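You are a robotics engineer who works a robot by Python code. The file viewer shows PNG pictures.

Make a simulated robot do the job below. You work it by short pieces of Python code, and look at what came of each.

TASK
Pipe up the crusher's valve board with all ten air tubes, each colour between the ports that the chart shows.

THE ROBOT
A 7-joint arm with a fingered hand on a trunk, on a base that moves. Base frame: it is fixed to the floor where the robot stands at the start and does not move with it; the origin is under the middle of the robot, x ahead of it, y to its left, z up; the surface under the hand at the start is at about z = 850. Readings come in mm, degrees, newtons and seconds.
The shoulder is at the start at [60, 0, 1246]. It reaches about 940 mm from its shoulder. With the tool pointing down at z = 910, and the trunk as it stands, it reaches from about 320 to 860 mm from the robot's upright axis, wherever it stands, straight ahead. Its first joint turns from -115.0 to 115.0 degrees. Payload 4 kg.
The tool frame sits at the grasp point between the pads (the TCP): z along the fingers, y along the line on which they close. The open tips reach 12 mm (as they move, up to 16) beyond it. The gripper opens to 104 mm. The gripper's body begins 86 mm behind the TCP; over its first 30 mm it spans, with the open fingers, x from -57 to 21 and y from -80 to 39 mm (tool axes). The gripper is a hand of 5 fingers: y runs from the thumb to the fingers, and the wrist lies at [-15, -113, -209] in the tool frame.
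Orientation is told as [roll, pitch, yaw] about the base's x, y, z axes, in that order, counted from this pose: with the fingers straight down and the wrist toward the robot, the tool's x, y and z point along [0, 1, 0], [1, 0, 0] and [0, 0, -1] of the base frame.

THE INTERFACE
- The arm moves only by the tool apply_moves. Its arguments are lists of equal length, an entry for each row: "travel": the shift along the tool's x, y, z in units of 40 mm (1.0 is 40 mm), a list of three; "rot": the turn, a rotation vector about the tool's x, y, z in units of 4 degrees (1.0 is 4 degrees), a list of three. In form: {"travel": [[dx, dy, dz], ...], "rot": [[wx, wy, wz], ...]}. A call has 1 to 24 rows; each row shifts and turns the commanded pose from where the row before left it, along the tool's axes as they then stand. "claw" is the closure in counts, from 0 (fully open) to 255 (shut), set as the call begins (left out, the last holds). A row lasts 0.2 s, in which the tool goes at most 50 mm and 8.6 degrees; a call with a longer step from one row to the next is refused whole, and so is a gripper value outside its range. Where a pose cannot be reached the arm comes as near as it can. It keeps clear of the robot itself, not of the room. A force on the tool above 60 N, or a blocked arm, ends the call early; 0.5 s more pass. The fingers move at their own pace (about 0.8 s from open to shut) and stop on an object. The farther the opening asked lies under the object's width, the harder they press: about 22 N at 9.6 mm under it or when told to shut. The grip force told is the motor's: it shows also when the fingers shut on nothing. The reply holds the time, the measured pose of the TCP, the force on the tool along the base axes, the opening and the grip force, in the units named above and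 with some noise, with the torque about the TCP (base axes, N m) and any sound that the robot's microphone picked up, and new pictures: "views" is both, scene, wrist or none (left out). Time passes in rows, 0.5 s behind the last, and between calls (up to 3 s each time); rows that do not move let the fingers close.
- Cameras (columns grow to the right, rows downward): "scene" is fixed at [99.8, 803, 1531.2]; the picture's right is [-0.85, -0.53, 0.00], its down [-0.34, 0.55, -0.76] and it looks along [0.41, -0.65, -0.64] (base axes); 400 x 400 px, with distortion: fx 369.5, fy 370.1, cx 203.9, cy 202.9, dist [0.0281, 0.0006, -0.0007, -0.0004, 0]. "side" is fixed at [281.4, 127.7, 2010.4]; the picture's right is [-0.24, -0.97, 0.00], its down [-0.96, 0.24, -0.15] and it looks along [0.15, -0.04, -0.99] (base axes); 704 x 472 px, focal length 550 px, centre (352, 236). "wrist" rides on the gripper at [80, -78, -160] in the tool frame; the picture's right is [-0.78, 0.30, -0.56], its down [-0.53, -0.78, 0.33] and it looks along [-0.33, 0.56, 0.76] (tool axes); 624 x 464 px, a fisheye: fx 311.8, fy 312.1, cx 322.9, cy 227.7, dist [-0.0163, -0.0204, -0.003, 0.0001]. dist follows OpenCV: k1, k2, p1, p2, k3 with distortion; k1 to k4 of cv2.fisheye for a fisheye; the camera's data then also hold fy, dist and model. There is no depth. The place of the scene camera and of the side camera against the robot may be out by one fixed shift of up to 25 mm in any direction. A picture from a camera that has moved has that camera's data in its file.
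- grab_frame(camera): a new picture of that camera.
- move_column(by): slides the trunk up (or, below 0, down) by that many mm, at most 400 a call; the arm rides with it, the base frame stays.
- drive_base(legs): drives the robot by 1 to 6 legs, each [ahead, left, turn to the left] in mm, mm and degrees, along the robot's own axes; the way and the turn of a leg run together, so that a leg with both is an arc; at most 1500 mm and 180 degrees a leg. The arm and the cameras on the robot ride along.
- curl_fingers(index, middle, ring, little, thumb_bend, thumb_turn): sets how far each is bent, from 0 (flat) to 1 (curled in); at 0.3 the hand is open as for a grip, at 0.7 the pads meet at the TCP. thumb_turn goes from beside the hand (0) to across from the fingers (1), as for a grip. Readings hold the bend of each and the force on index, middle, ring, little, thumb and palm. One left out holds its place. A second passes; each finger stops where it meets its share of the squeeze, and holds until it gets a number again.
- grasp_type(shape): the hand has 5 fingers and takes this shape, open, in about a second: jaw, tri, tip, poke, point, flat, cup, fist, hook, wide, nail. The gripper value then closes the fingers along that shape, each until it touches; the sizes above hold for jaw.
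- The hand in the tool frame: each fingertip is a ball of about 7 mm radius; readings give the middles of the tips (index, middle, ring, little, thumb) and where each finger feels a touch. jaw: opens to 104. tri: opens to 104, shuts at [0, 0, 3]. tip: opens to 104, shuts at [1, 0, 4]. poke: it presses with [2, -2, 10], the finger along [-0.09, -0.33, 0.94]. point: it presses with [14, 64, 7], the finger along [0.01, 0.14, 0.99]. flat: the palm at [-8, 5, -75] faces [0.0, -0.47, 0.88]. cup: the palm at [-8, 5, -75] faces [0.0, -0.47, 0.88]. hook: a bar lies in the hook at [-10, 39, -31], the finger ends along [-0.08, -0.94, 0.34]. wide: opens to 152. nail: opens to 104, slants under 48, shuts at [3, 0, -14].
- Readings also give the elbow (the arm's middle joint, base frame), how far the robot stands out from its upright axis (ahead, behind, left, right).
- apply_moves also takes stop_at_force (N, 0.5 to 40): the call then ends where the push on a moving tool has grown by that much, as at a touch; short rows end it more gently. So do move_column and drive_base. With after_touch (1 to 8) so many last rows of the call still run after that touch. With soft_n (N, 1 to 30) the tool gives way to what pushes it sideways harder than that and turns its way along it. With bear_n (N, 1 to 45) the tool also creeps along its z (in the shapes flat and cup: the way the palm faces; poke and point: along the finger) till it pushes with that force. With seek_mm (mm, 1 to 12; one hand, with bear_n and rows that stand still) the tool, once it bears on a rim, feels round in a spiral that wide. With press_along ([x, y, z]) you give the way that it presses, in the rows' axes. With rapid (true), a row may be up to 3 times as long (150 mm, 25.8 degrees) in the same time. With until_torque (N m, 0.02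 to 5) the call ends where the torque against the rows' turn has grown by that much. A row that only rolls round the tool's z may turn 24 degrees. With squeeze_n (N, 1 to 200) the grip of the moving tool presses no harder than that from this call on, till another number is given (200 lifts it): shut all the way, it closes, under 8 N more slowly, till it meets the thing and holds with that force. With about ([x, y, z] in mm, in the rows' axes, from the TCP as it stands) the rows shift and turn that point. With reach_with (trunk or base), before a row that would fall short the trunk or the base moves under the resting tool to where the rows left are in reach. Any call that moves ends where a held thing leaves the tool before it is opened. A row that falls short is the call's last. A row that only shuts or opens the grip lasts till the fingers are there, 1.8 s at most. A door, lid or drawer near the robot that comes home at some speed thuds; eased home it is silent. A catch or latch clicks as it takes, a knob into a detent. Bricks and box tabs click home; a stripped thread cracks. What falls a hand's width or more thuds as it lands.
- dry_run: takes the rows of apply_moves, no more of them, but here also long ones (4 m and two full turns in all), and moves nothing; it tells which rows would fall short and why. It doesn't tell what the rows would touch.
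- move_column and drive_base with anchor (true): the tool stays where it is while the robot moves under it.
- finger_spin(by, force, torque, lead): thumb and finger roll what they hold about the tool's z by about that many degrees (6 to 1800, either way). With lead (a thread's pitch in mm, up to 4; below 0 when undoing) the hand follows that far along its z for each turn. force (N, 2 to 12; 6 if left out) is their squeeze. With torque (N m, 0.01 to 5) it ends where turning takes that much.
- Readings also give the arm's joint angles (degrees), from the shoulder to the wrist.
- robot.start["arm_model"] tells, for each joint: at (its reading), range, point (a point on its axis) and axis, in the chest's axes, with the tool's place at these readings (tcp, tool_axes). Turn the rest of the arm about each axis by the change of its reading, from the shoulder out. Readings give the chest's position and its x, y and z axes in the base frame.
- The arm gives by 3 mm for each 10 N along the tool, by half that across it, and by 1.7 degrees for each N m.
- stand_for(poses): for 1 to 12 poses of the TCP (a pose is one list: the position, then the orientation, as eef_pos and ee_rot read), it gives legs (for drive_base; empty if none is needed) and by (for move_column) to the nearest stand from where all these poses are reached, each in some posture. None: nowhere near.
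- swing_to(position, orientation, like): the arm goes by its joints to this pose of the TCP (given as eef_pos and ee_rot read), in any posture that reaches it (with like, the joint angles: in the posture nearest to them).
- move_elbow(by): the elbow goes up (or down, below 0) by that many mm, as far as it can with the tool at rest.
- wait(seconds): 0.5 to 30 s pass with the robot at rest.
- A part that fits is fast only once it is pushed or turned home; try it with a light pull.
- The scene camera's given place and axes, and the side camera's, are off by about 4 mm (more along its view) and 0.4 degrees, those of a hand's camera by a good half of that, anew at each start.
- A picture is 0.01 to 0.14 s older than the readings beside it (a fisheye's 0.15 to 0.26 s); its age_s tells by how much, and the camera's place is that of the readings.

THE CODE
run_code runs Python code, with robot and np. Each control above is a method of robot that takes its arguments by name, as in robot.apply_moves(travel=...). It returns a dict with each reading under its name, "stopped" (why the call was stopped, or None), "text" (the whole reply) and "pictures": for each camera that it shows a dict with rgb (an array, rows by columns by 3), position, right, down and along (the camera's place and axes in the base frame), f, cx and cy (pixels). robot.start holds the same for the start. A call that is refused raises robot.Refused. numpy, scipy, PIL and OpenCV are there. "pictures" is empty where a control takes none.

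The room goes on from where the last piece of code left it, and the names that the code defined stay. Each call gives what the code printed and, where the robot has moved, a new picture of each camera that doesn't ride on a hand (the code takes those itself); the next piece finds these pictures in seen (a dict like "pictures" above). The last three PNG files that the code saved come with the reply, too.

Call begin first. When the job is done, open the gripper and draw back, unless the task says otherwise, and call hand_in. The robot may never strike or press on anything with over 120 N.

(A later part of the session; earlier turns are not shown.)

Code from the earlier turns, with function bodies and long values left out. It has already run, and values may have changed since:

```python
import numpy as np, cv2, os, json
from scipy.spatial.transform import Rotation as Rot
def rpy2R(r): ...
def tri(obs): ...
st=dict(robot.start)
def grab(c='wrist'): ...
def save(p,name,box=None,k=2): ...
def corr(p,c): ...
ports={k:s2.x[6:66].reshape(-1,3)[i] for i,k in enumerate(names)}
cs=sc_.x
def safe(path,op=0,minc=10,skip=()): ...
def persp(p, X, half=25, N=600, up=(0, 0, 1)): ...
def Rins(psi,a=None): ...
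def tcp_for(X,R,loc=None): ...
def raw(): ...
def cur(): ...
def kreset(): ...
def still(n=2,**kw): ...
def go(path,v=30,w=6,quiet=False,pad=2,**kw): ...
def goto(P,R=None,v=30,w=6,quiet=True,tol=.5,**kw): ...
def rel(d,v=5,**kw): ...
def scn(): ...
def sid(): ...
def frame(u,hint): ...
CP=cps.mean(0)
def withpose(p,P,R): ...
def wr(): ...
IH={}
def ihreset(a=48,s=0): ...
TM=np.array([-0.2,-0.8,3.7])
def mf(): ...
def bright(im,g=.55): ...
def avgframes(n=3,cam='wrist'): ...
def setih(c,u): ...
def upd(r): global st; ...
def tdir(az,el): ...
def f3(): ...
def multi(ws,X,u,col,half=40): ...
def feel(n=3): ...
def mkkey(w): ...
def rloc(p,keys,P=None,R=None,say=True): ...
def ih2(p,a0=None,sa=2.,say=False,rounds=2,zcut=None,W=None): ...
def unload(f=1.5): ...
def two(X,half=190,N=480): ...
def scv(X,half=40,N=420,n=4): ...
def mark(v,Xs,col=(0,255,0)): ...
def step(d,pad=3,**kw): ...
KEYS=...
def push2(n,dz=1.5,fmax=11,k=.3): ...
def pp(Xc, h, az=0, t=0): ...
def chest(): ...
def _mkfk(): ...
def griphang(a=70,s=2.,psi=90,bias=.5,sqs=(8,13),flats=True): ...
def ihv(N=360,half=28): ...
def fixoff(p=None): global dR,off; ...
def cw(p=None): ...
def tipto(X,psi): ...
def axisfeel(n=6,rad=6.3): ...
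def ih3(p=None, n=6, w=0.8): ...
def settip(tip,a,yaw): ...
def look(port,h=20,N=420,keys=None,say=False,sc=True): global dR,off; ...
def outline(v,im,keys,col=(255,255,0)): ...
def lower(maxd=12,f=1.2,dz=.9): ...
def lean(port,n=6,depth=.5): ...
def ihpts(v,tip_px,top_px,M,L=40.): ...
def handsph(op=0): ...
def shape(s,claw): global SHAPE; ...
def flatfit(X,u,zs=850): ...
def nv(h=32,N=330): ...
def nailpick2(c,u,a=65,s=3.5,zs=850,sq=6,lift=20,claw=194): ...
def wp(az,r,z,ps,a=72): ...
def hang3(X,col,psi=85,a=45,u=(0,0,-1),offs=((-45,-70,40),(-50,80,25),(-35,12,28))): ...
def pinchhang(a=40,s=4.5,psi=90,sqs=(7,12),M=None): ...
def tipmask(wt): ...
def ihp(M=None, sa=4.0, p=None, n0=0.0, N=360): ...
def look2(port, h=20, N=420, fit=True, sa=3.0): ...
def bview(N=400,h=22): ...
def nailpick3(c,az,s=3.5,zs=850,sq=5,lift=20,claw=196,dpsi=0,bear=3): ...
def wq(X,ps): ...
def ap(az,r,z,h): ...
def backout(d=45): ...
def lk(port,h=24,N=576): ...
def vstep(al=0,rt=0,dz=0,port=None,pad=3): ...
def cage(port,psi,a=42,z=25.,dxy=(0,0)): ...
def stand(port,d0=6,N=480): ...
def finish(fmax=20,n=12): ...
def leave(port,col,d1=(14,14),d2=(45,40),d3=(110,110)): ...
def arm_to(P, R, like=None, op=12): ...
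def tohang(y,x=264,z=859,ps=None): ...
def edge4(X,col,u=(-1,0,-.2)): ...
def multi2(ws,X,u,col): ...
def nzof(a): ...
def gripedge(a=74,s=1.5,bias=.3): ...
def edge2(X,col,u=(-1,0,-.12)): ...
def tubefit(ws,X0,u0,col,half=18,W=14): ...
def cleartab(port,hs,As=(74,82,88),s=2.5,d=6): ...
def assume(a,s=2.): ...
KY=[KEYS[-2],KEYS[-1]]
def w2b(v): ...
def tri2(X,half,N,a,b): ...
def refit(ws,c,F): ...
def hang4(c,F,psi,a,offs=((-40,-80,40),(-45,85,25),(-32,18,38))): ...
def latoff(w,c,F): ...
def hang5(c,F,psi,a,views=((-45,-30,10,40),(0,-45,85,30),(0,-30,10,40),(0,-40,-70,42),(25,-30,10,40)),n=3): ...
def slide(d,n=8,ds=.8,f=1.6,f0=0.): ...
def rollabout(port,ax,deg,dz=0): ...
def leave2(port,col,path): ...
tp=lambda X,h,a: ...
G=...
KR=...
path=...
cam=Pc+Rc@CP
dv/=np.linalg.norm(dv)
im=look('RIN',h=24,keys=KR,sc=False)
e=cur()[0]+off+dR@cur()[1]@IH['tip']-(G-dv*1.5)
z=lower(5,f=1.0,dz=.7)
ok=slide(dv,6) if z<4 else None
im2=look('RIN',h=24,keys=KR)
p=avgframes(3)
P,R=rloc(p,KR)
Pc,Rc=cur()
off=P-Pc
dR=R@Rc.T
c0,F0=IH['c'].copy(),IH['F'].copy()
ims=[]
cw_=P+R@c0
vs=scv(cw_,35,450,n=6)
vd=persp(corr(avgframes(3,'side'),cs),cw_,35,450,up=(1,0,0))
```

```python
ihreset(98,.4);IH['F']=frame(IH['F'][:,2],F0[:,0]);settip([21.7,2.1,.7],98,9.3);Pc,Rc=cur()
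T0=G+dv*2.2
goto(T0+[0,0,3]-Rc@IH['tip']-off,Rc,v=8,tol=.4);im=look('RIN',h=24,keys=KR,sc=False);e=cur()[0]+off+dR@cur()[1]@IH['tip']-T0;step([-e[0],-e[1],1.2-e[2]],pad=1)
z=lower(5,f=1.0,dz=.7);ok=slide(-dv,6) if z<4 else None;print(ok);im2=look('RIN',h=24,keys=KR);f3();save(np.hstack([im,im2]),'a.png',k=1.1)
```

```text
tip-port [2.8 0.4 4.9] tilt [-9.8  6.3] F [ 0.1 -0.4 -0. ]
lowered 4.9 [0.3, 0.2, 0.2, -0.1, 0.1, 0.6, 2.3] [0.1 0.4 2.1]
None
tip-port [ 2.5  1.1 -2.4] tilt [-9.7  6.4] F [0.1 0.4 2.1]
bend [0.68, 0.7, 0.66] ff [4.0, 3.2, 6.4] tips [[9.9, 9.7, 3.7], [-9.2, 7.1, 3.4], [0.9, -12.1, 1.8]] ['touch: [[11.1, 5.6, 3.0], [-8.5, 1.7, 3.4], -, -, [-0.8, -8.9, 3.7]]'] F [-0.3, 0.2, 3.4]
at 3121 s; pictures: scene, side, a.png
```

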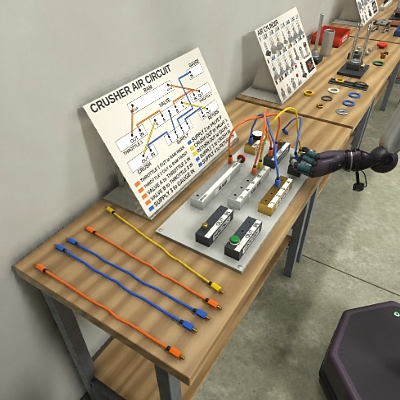

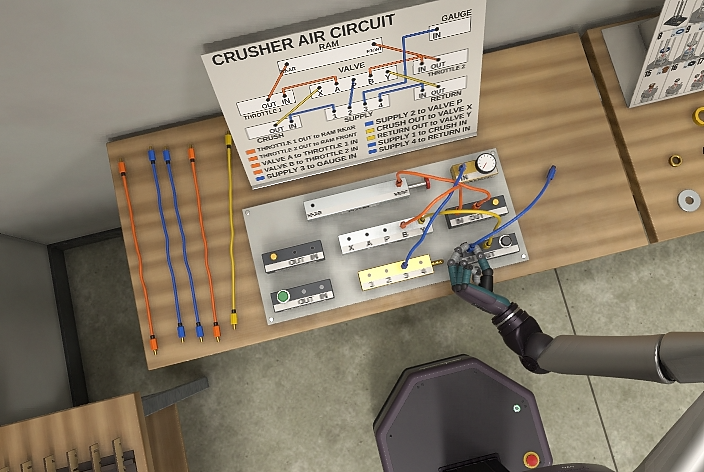

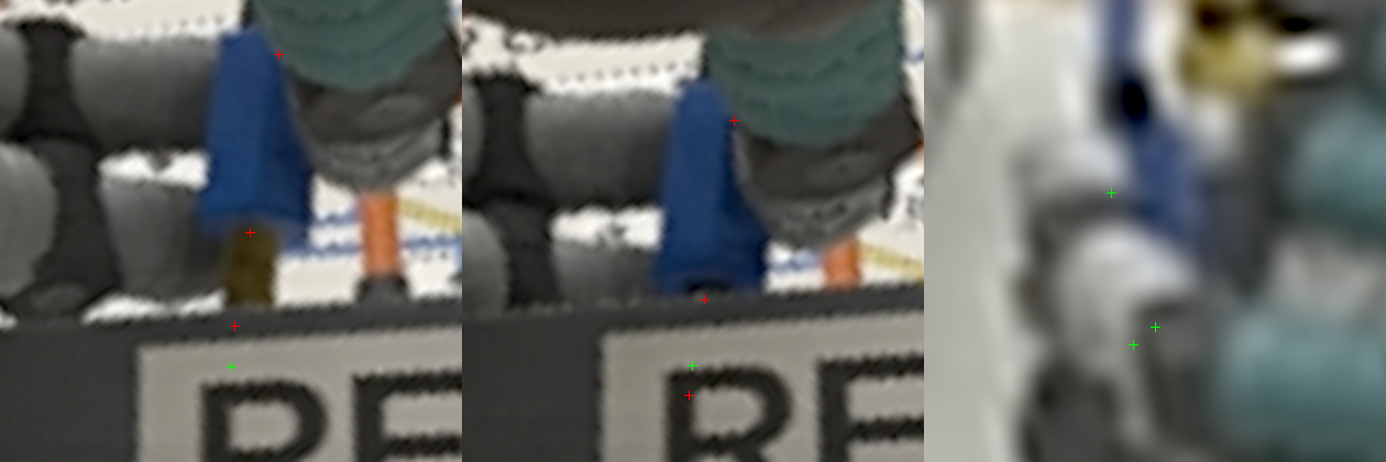

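```python
dl=np.array([-dv[1],dv[0],0]);step(dl*.7,pad=3);print(mf());step(dl*.6,pad=3);print(mf())
ok=slide(-dv,4,f=2.5);print(ok);im2=look('RIN',h=24,keys=KR);f3();save(im2,'a.png',k=1.3)
```

```text
[-0.1  0.   1.2]
[ 0.5 -0.   2.5]
0.8 [[1.0, -0.7, 2.7]] z 0.0 [3.3, 3.0, 6.6]
1.6 [[1.2, -0.6, 1.4], [1.2, -0.1, 2.4]] z 0.8 [4.0, 2.7, 6.5]
2.4 [[1.7, 0.2, 2.6]] z 0.8 [4.4, 2.7, 6.4]
3.2 [[2.2, 0.1, 2.4]] z 0.8 [4.4, 2.8, 6.3]
True
tip-port [ 0.5  1.1 -2.8] tilt [-9.7  6.4] F [2.2 0.1 2.4]
bend [0.68, 0.7, 0.67] ff [4.4, 2.8, 6.3] tips [[9.4, 10.2, 3.9], [-8.6, 8.2, 2.2], [-0.8, -12.2, 2.7]] ['touch: [[10.6, 5.1, 4.1], [-9.2, 3.6, 3.1], -, -, [-0.5, -8.6, 2.9]]'] F [1.1, -0.4, 2.5]
at 3128 s; pictures: scene, side, a.png
```

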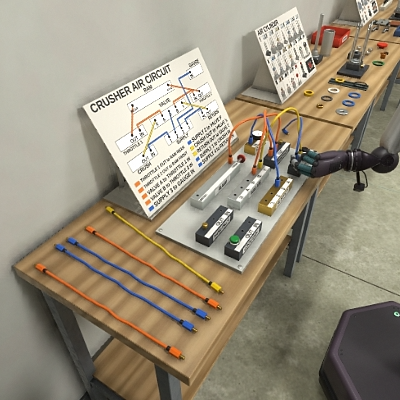

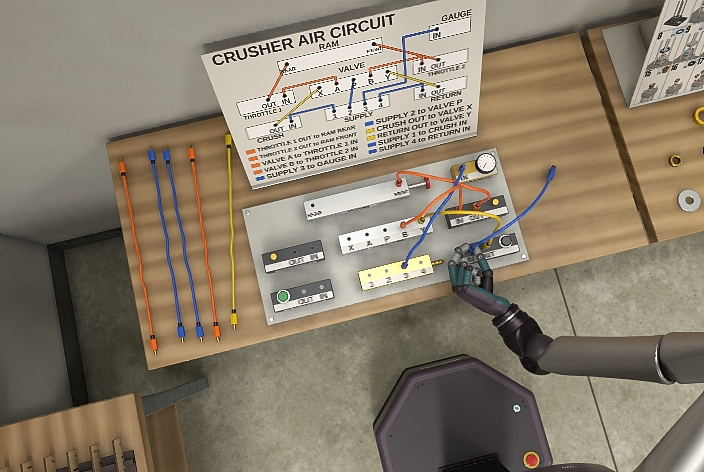

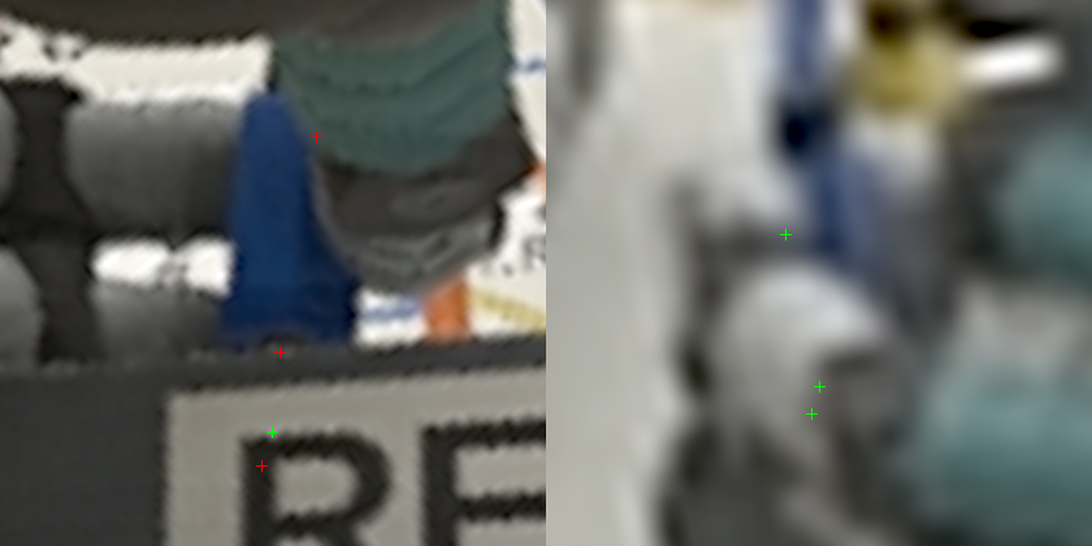

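```python
step(-dv*.8+[0,0,-1.],pad=3);print(mf());step(-dv*.5+[0,0,-1.],pad=3);print(mf());still(2,squeeze_n=11);ok=push2(3,1.1,8,k=.15);im2=look('RIN',h=24,keys=KR);f3();save(im2,'a.png',k=1.3)
Pc,Rc=cur();print('index tip bottom',(Pc+off+dR@Rc@np.array(st['fingertips'][0]))[2]-7-892)
```

```text
[2.2 0.  3.7]
[1.6 0.3 6. ]
1.1 [2.5 0.6 7.8] [8.8, 4.2, 9.0]  | 2.2 [2.5 0.5 8.2] [9.9, 4.1, 9.4]  | 
tip-port [-0.7  2.  -5.3] tilt [-9.5  6.6] F [2.5 0.5 8.2]
bend [0.68, 0.7, 0.66] ff [9.9, 4.1, 9.4] tips [[7.8, 9.9, 4.8], [-9.2, 7.3, 3.1], [0.6, -12.6, 3.2]] ['touch: [[8.9, 5.0, 4.0], [-7.8, 1.8, 3.4], -, -, [-0.9, -9.0, 3.5]]'] F [2.0, 1.0, 7.9]
index tip bottom 0.7570612662429994
at 3132 s; pictures: scene, side, a.png
```

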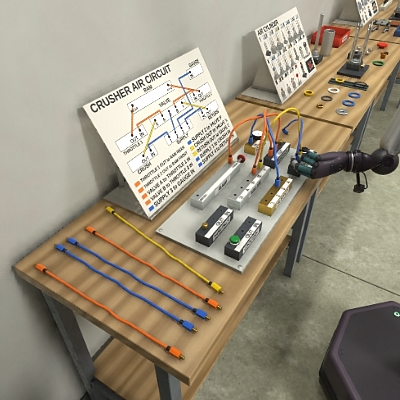

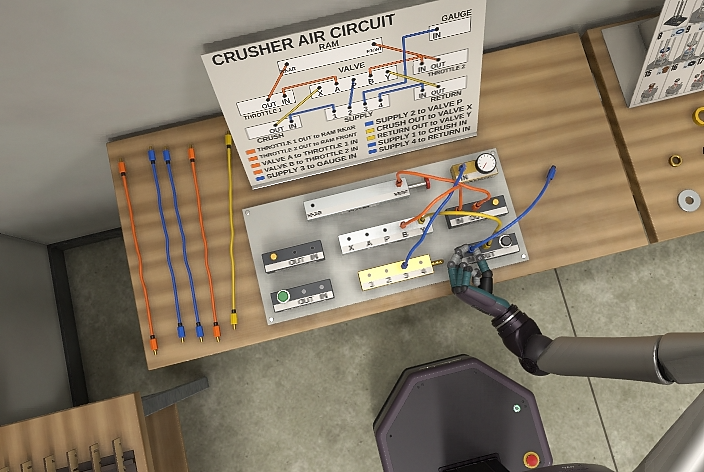

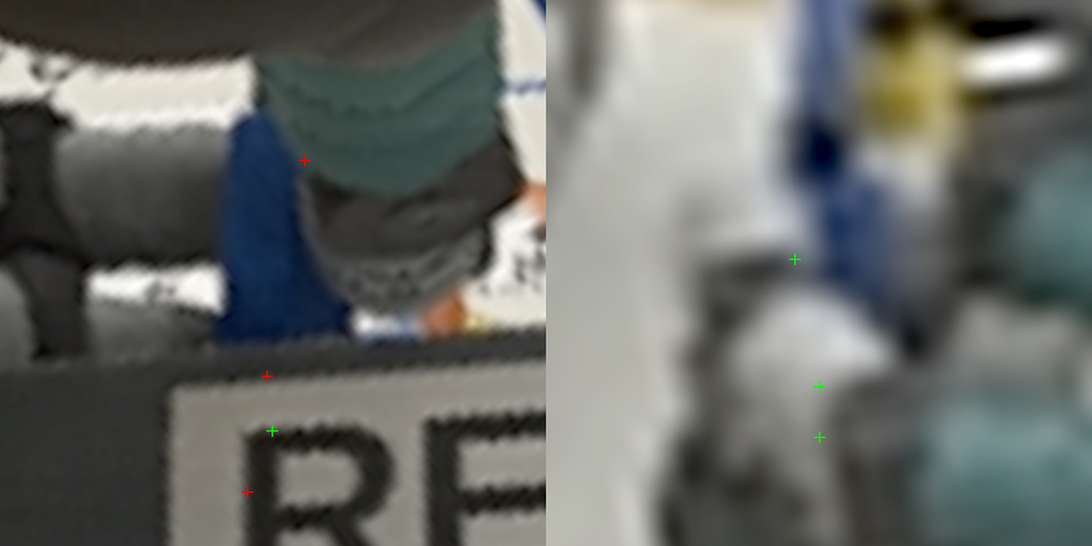

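```python
unload(1.);print(cur()[0]+off+dR@cur()[1]@TM-G)
def ratchet(port,psi,a,z,claw=222):
    X=ports[port];Rn=dR.T@Rins(psi,a);Pn=tcp_for(X-off+[0,0,z],Rn,TM)
    if not safe([(Pn,Rn)],op=2,minc=-1): return None
    still(3,claw=claw,squeeze_n=14);go([(Pn,Rn)],v=3,w=4,quiet=True);print('F',mf());return True
if ratchet('RIN',78,76,20.5):
    im=look('RIN',h=24,keys=KR);save(im,'a.png',k=1.3);f3()
```

```text
unloaded [1.8 0.9 0.8]
[ 3.5  0.3 20.3]
F [ 0.  -0.3  0.2]
tip-port [-8.2  3.9 -2.3] tilt [-18.2  12.8] F [ 0.  -0.3  0.2]
bend [0.64, 0.67, 0.65] ff [0.0, 0.0, 0.1] tips [[9.4, 13.5, 3.8], [-9.0, 11.2, 4.4], [1.2, -14.2, 2.2]] [] F [0.4, -0.5, -1.1]
at 3136 s; pictures: scene, side, a.png
```

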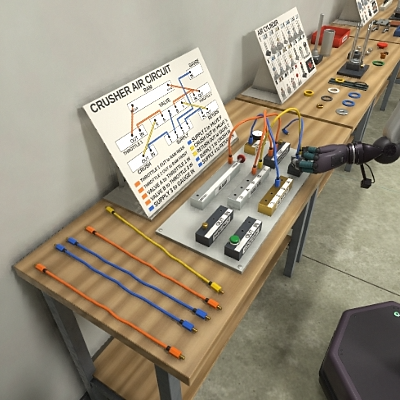

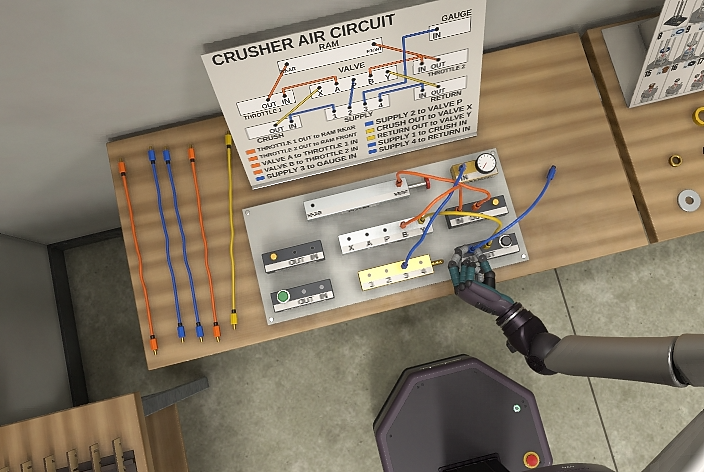

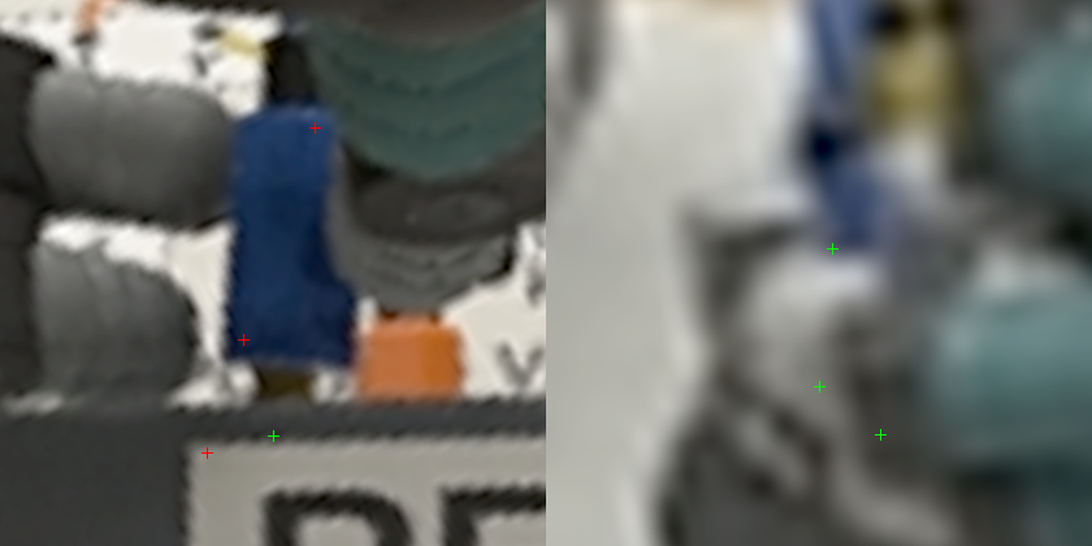

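```python
im=cage('RIN',80,44,26)
if im is not None: save(im,'a.png',k=1.2)
```

```text
locate [-0.8  1.9 -0.6] [0.23, 0.14, -0.2] {'A': 0.1, 'P': 0.6, 'S1': 0.2, 'S2': 0.2, 'S4': 0.4, 'RIN': 0.2}
RIN depth 5.2 lean [-2.2 -5.7] e 0.26 grip z 25.1 axis-grip [-1.1 -1.7  0. ]
at 3140 s; pictures: scene, side, a.png
```

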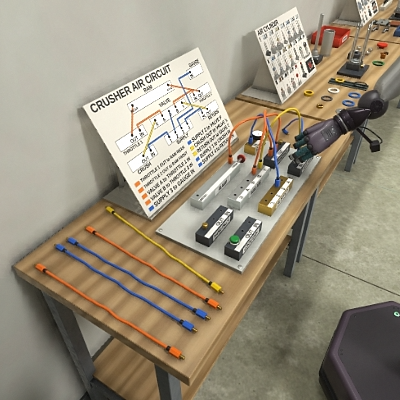

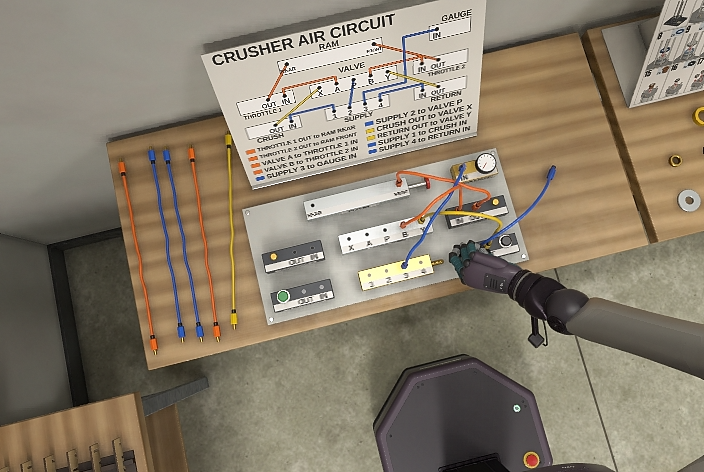

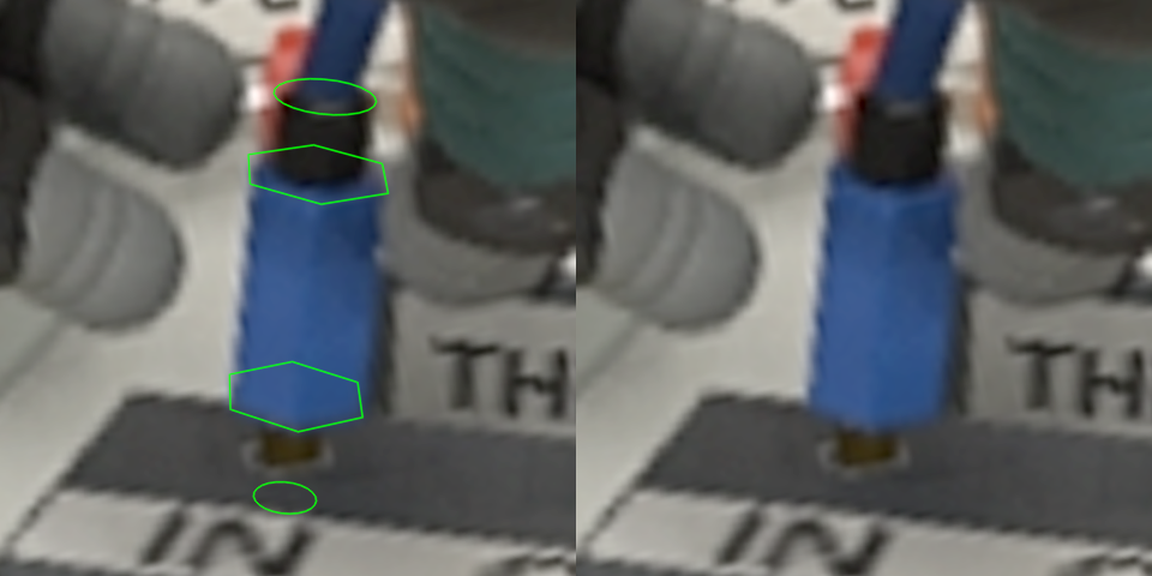

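```python
step([-.2,.3,0],pad=1);ok=finish(18);print(ok)
def pv(port,N=480):
    p=avgframes(2);w=withpose(p,cur()[0]+off,dR@cur()[1]);IH['w']=w;return bright(persp(w,ports[port]+[0,0,14],28,N)['rgb'],.7)
save(pv('RIN'),'a.png',k=1)
```

```text
bend [0.7, 0.7, 0.64] ff [2.0, 1.6, 2.6] tips [[7.9, 7.5, 3.9], [-9.1, 6.7, 4.2], [0.5, -15.2, 2.7]] ['touch: [[6.4, 4.1, 7.4], [-4.7, 1.4, 6.2], -, -, [-0.6, -9.1, 2.5]]'] F [0.1, 1.2, 0.4]
bend [0.7, 0.7, 0.65] ff [5.5, 4.4, 9.2] tips [[9.1, 6.0, 4.0], [-8.9, 6.6, 3.2], [-0.2, -14.5, 2.1]] ['touch: [[7.1, 2.5, 7.8], [-5.8, 2.4, 4.3], -, -, [-1.0, -7.6, 3.8]]'] F [-0.4, 0.6, 1.2]
1.4 [-0.9  1.   3.4] [8.3, 7.5, 14.7]  | 2.8 [-0.7  1.   5.5] [7.6, 9.5, 15.3]  | 4.2 [-0.5  0.9  7.7] [7.9, 10.3, 15.4]  | 5.6 [-0.6  1.   9.9] [8.1, 11.2, 15.8]  | 7.0 [-1.   1.6 10.5] [8.2, 11.5, 15.9]  | 8.4 [-0.9  0.8 10.9] [7.6, 12.4, 16.7]  | >> ['heard: snap']
9.8 [-0.7  0.8  9. ] [7.6, 11.8, 16.2] ['heard: snap'] | 
True
at 3150 s; pictures: scene, side, a.png
```

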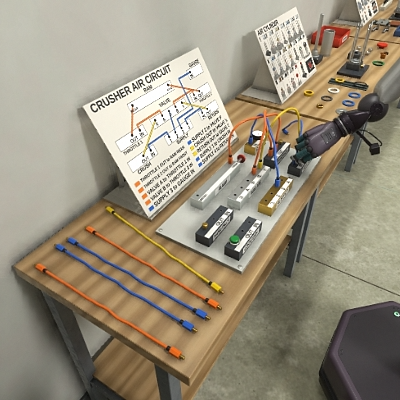

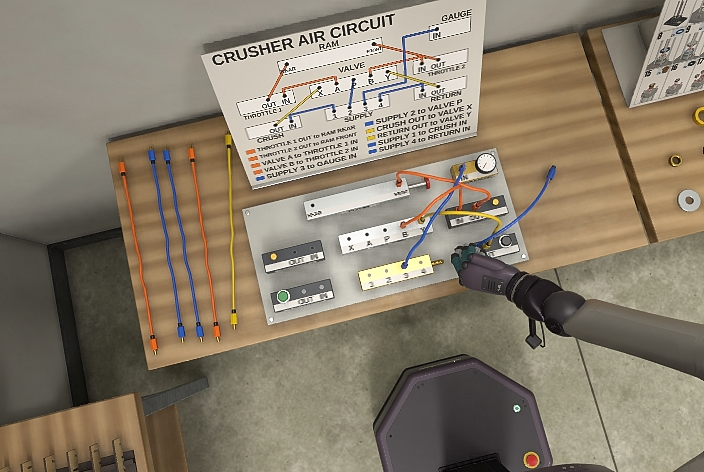

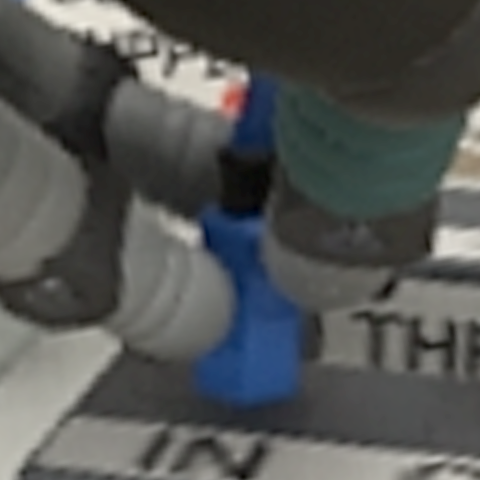

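```python
leave('RIN','b',d2=(45,35),d3=(130,80));still(3)
s_,d_=scn(),sid();save(bright(two([420,-230,900],170,560),.8),'a.png',k=1);save(bright(persp(wr(),[400,-200,930],150,700)['rgb'],.8),'b.png',k=1)
```

```text
pull [4.6, 2.4, 0.2, -0.0, -1.1, -1.4, -0.2, -1.1, 0.6, -3.8] []
at 3171 s; pictures: scene, side, a.png, b.png
```

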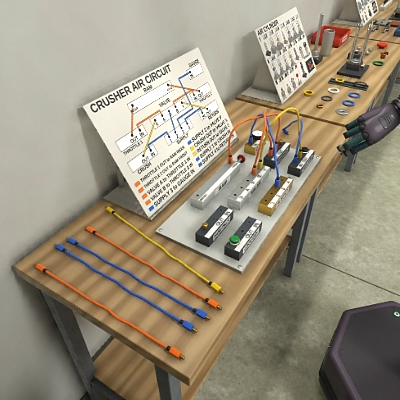

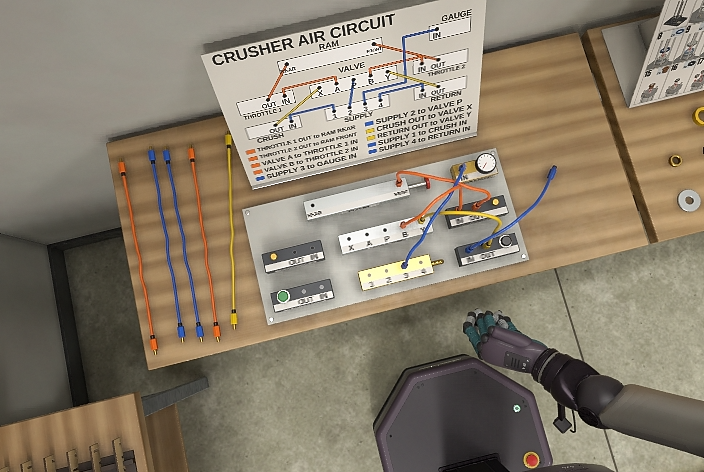

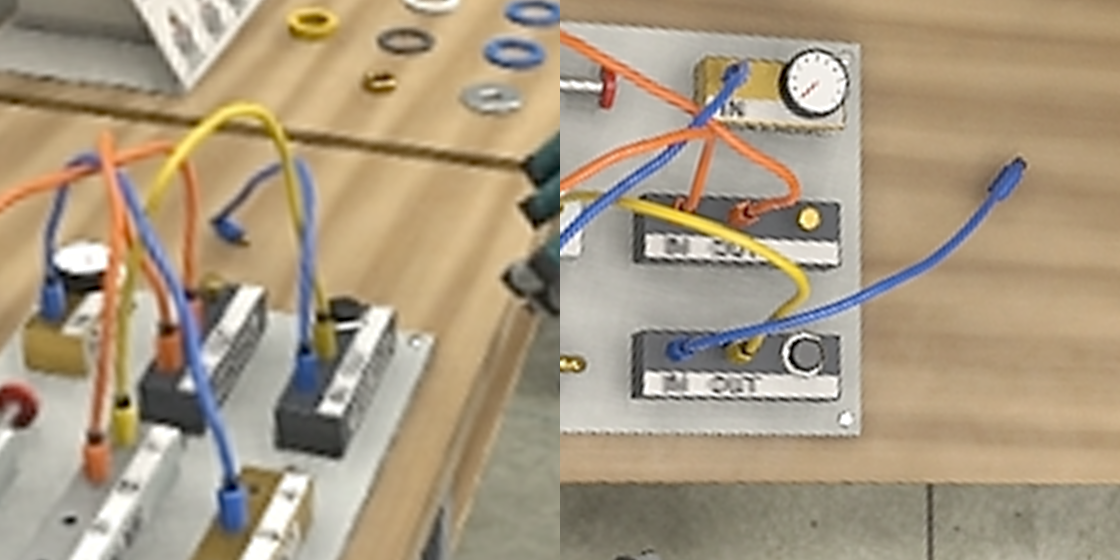

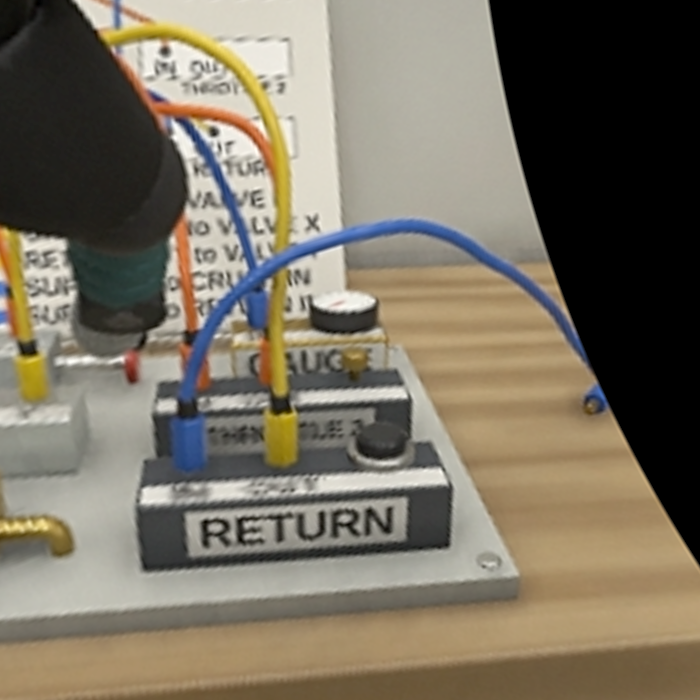

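```python
Rv=lambda ps:rpy2R([0,0,ps])
pa=[(np.array([300,-280,1030.]),Rv(35)),(np.array([440,-290,1000.]),Rv(35))]
pb=[(np.array([440,-290,895.]),Rv(35)),(np.array([385,-305,895.]),Rv(10)),(np.array([320,-295,890.]),Rv(-5)),(np.array([255,-245,880.]),Rv(-20))]
if safe(pa+pb,op=40,minc=5):
    go(pa,v=28,w=7,quiet=True,claw=110);go(pb[:1],v=12,quiet=True);i0=bright(persp(wr(),[440,-290,915],90,400)['rgb'],.8)
    go(pb[1:],v=9,w=4,quiet=True);still(5);i1=bright(scv([300,-250,830],170,400,n=1)['rgb'],.8)
    save(np.hstack([i0,i1]),'a.png',k=1.2)
```

```text
at 3184 s; pictures: scene, side, a.png
```

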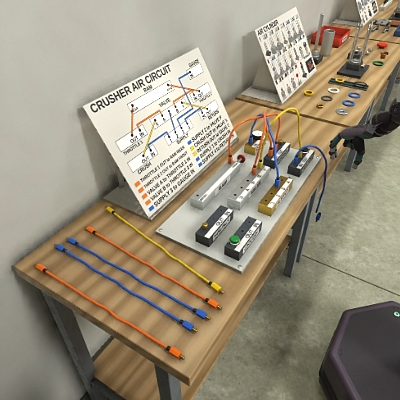

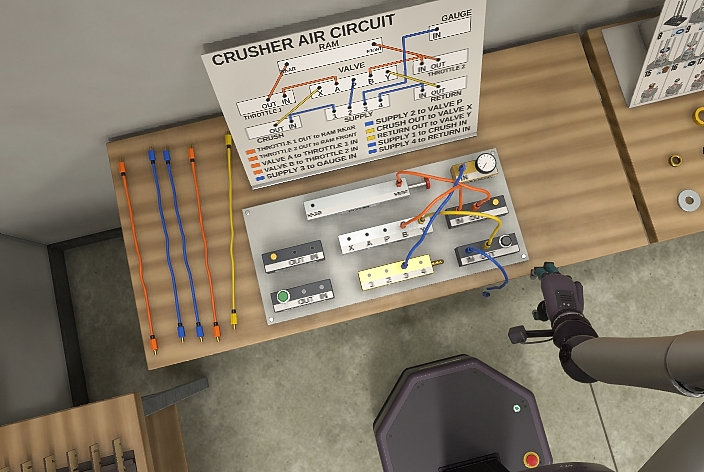

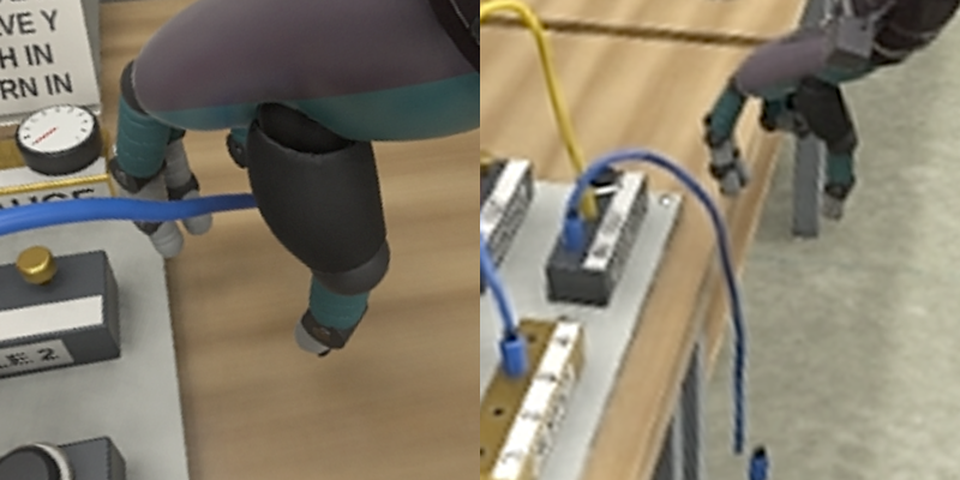

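```python
path=[(np.array([200,-260,900.]),Rv(30)),(np.array([200,-230,800.]),Rins(95,60))]
if safe(path,op=30): go(path,v=25,w=7,quiet=True,claw=205)
upd(robot.move_column(by=-90,anchor=True));kreset();upd(robot.wait(seconds=4))
def blobpx(p,X,col,half=45,up=(0,0,1)):
    v=persp(p,X,half,240,up=up);return v
s_,d_=scn(),sid();Xr,e=tri([(s_,np.array([319,217.])),(d_,np.array([487,293.]))]);print(Xr,e)
w=wr();save(np.hstack([bright(mark(persp(q,Xr,50,400,up=u_),[Xr]),.8) for q,u_ in ((s_,(0,0,1)),(d_,(1,0,0)),(w,(0,0,1)))]),'a.png',k=1);print(st['joint angles'])
```

```text
[ 278.  -202.7  659.6] [0.6456602322509412, 0.875288818328971]
[75.2, 71.0, 13.1, 117.5, -115.1, -51.7, -72.6]
at 3199 s; pictures: scene, side, a.png
```

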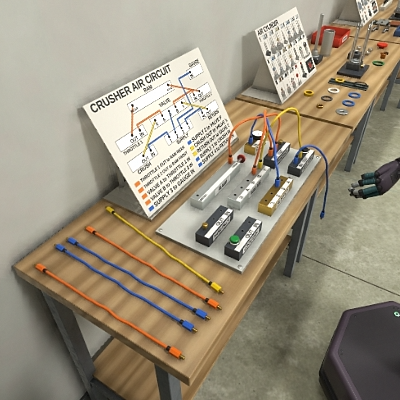

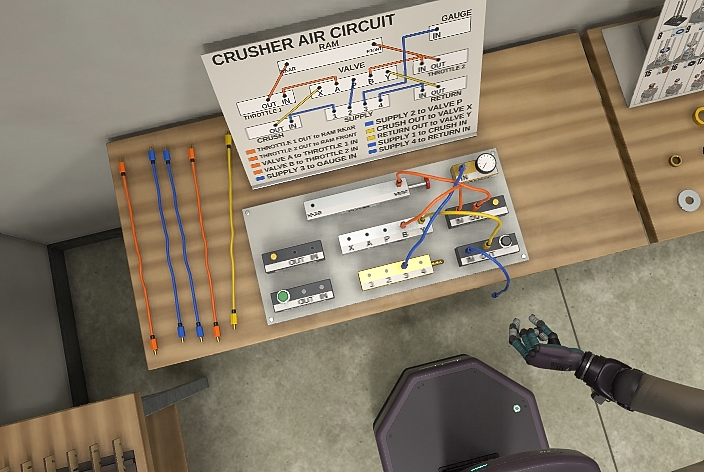

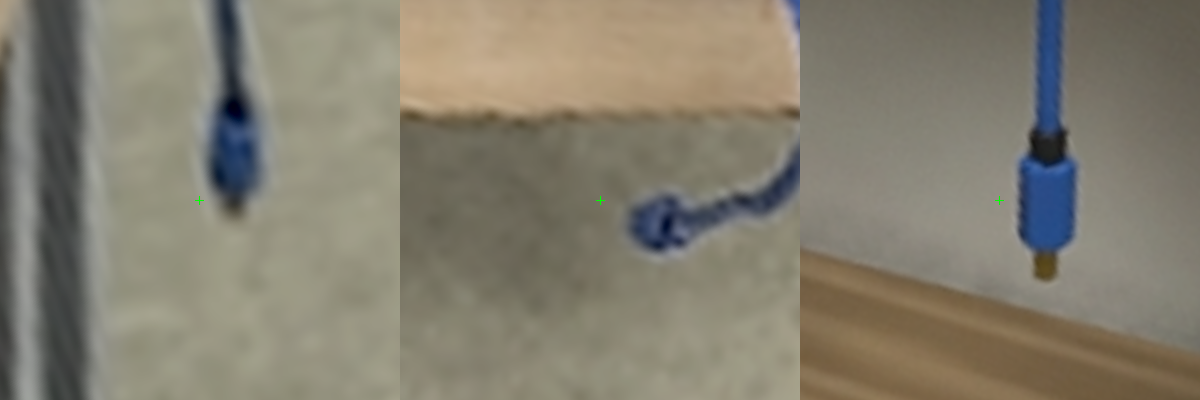

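```python
Xr,e=tri([(persp(s_,Xr,50,400),np.array([235,158.])),(persp(d_,Xr,50,400,up=(1,0,0)),np.array([257,223.])),(persp(w,Xr,50,400),np.array([247,203.]))]);print(Xr,e)
def hang6(X,col,psi,a,views=((-35,-30,10,40),(0,-45,85,30),(0,-30,10,40),(0,-40,-70,42),(22,-30,10,40)),n=3):
    poses=[]
    for d,f_,l_,z_ in views:
        R=Rins(psi+d,a);poses.append((tcp_for(np.array(X)+tdir(psi+d-90,0)*f_+tdir(psi+d,0)*l_+[0,0,z_],R,TM),R))
    if not safe(poses,op=12,minc=8): return None
    ws=[]
    for P,R_ in poses:
        goto(P,R_,v=25,w=8);Ps=[];Rs=[]
        for i in range(n): still(1);Ps.append(raw()[0]);Rs.append(raw()[1])
        Pm=(np.mean(Ps,0)*2+cur()[0])/3;Rm=Rot.from_matrix(np.array(Rs+[cur()[1]])).mean().as_matrix();ws.append(withpose(grab(),Pm,Rm))
    IH['ws']=ws;c,F,_=multi(ws,X,(0,0,-1),col);ims=refit(ws,c,F);F=IH['eF'];print('flats az',np.degrees(np.arctan2(F[1,0],F[0,0]))%60);return ims
ims=hang6(Xr,'b',105,80)
if ims: save(np.hstack(ims),'a.png',k=.9)
```

```text
[ 272.2 -216.8  663.7] [5.444187449921855, 1.3758561856323583, 6.658995032564993]
multi [ 271.6 -218.4  666.6] u [  -1.1   -0.1 -100. ] px [0.1 0.4 0.3] rolls [14. 12. 23.] e [0.06, 0.04, 0.03]
refit [ 271.5 -218.2  666.4] [  -0.8   -0.3 -100. ] [0.4 0.8 1.3 0.2 0.5] [0.06, 0.04, 0.03, 0.03, 0.05]
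flats az 13.996024673931714
at 3214 s; pictures: scene, side, a.png
```

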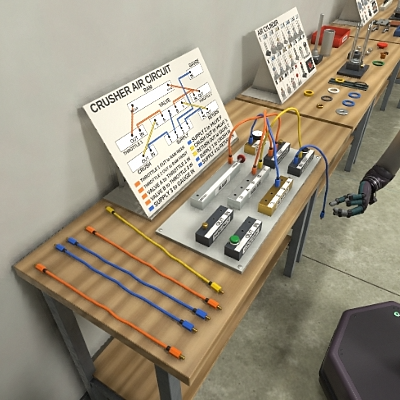

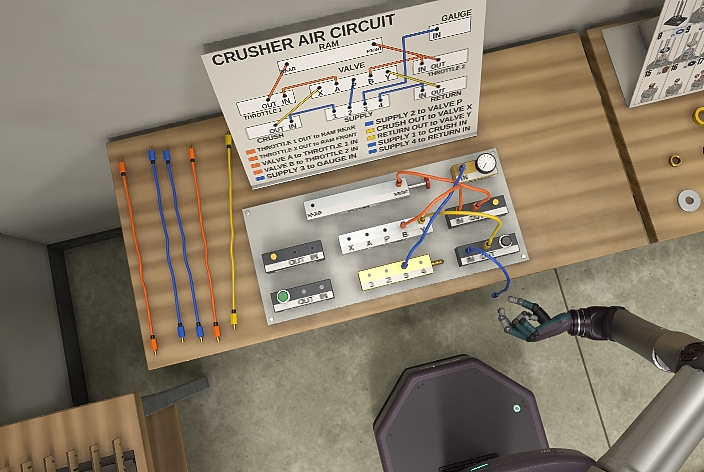

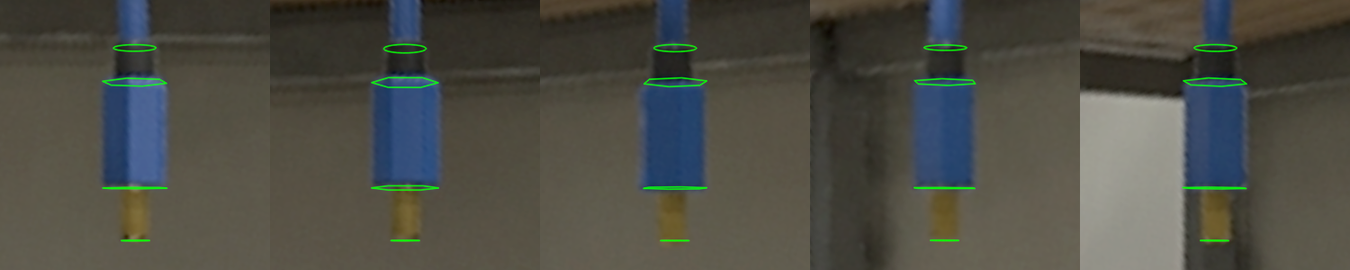

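```python
i2=griphang(84,s=1.2,psi=125,bias=.6,sqs=())
if i2: O,Ff=feel(4);print(O@nzof(84),Ff);save(np.hstack(i2),'b.png',k=1.3)
```

```text
[(76.7, 'curl', 'rail'), (80.6, 'wrist', 'rail')] [-83.5  -0.2 134. ]
a 83.9 yaw 0.4 s 1.4 c [ 1.2 -0.1  3.8] tip [22.8 -0.   6.1] e 0.09
feel [-0.1  0.3  0.1] [2.7 1.7 4.4]
bend [0.67, 0.67, 0.67] ff [2.8, 1.6, 4.5] tips [[9.5, 9.6, 4.4], [-8.7, 11.2, 3.9], [0.0, -13.7, 3.5]] ['touch: [[8.9, 4.0, 4.6], [-7.0, 5.0, 4.6], -, -, [0.9, -8.1, 3.6]]'] F [0.3, 0.4, 0.8]
a 84.2 yaw 0.8 s 1.7 c [ 1.5 -1.4  3.9] tip [23.2 -1.1  6.1] e 0.12
[-0.5  0.3  0.5] [2.8 1.6 4.5]
at 3221 s; pictures: scene, side, b.png
```

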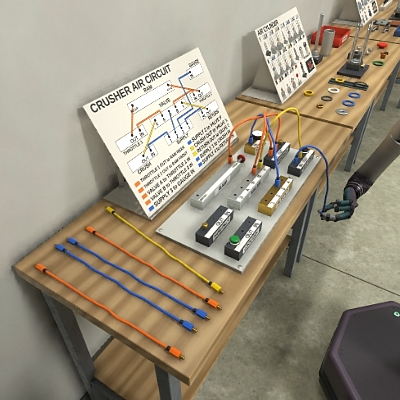

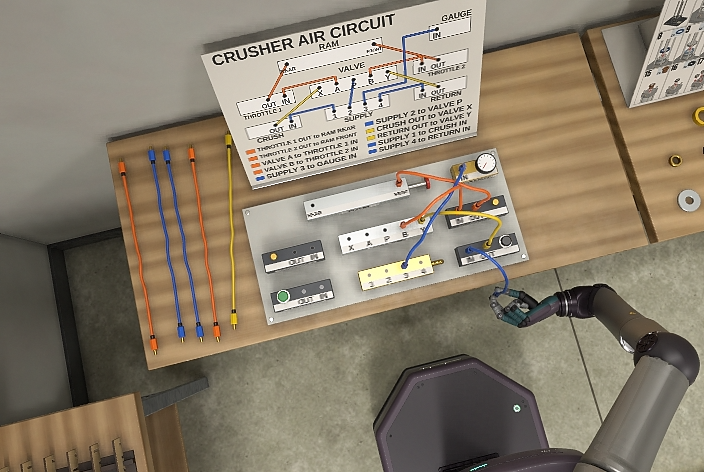

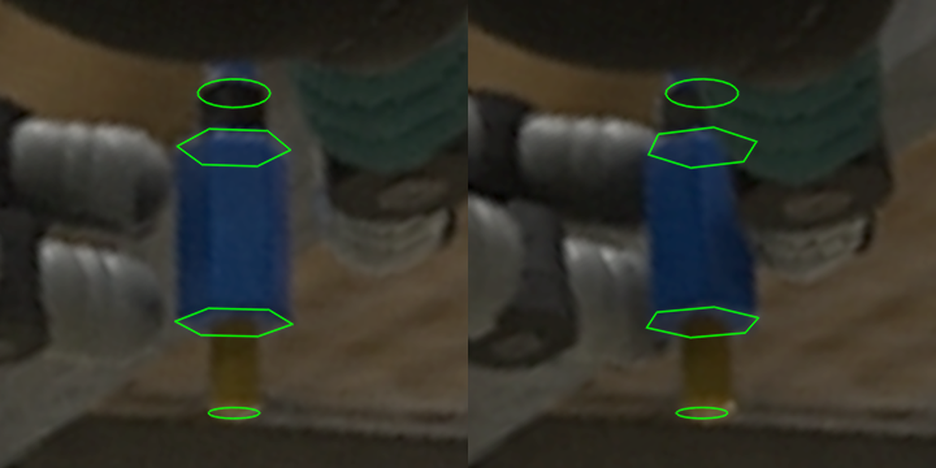

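```python
still(3,squeeze_n=8);setih([1.5,-1.4,3.9],[np.sin(np.radians(84)),-.04,np.cos(np.radians(84))]);G=ports['S4']
go([pp([248,-215,750],215)],v=16,quiet=True);upd(robot.move_column(by=90));kreset()
path=[pp([245,-200,935],210),pp([255,-120,960],200),pp([310,-50,1010],197)]
if safe(path,op=0,minc=5):
    go(path,v=20,quiet=True);goto(*path[-1]);p=avgframes(2);w=fixoff(p);KEYS.append(mkkey(w));KS=[KEYS[-1],KEYS[2],KEYS[4]]+KY[:1]
    O,Ff=feel(2);print(O@nzof(84),Ff,[st['fingertips'][j][1] for j in (0,1,4)]);ih2(p,84,2.,rounds=3)
    save(np.hstack([ihv(400),bright(scv([350,-80,990],120,400,n=1)['rgb'],.8),bright(persp(sid(),[400,-120,900],180,400,up=(1,0,0))['rgb'],.8)]),'a.png',k=1.1)
```

```text
locate: few ports 0
[-0.2  0.4  0.5] [4.8 4.2 8.9] [9.0, 9.7, -12.7]
a 83.7 yaw -1.7 s 1.6 c [ 1.3 -1.1  3.9] tip [23.  -1.8  6.3] e 0.13
at 3231 s; pictures: scene, side, a.png
```

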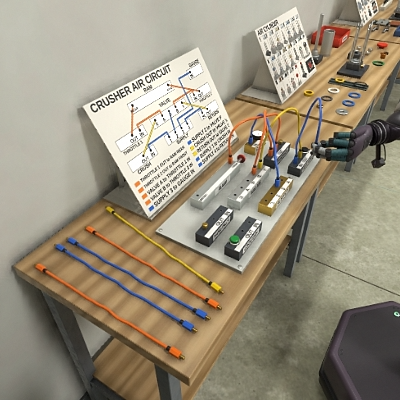

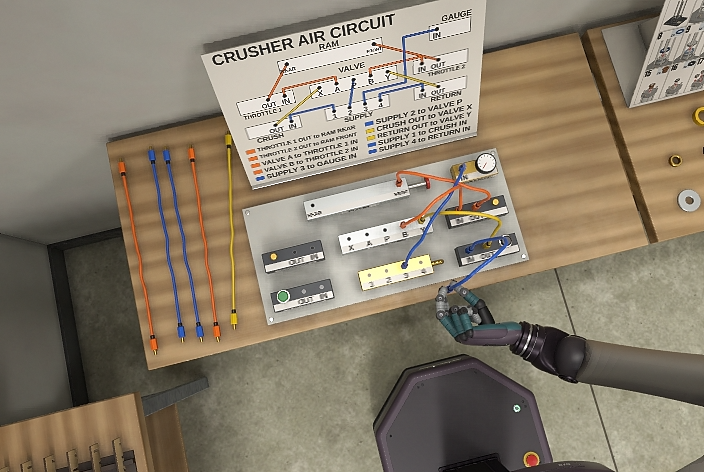

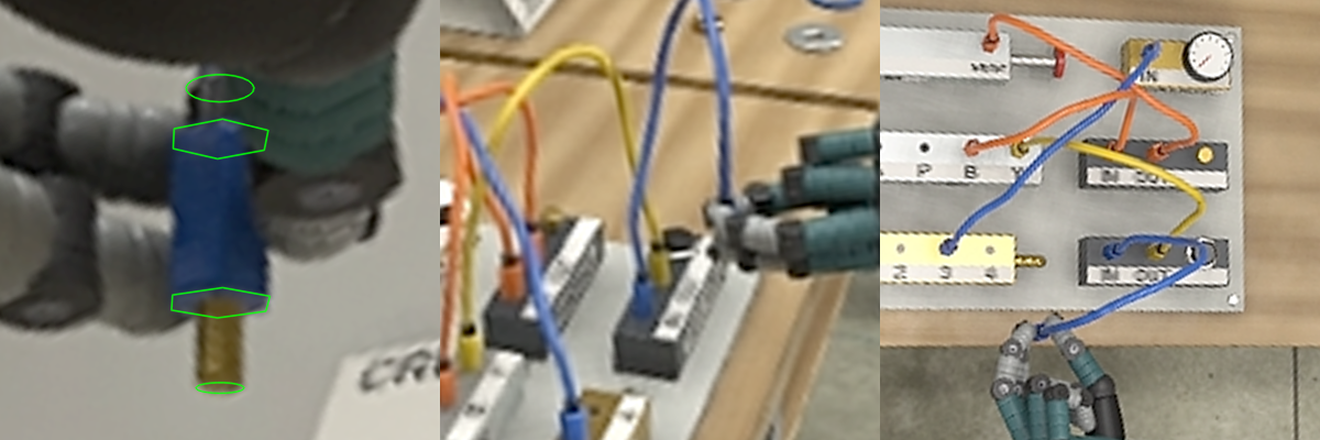

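```python
KEYS.pop();KS=[KEYS[2],KEYS[4]]+KY+[KR[0]];off=np.array([-1,1.,-.3]);dR=np.eye(3)
path=[pp([345,-42,945],197),tipto(G+[0,0,8],107)]
if safe(path,op=0,minc=1):
    go(path,v=16,quiet=True);goto(*path[-1]);ih2(avgframes(2),84,2.,rounds=3);i0=ihv(420);im=look('S4',h=30,keys=KS,say=True);O,Ff=feel(2);print(O@nzof(84),Ff,[st['fingertips'][j][1] for j in (0,1,4)])
    save(np.hstack([i0,im]),'a.png',k=1.1)
```

```text
a 84.0 yaw -6.1 s 1.8 c [ 1.5 -0.7  4.6] tip [23.1 -3.   6.8] e 0.30
rloc [-1.3  0.6  0.3] [0.01, -0.13, 0.27] n 161 near 133 med px 0.18
tip-port [ 0.5 -1.5  8.9] tilt [ 1.2 -4.3] F [-0.2 -0.3 -0.5]
[-1.1  0.6  0.6] [3.8 3.5 7.1] [9.1, 11.0, -13.2]
at 3236 s; pictures: scene, side, a.png
```

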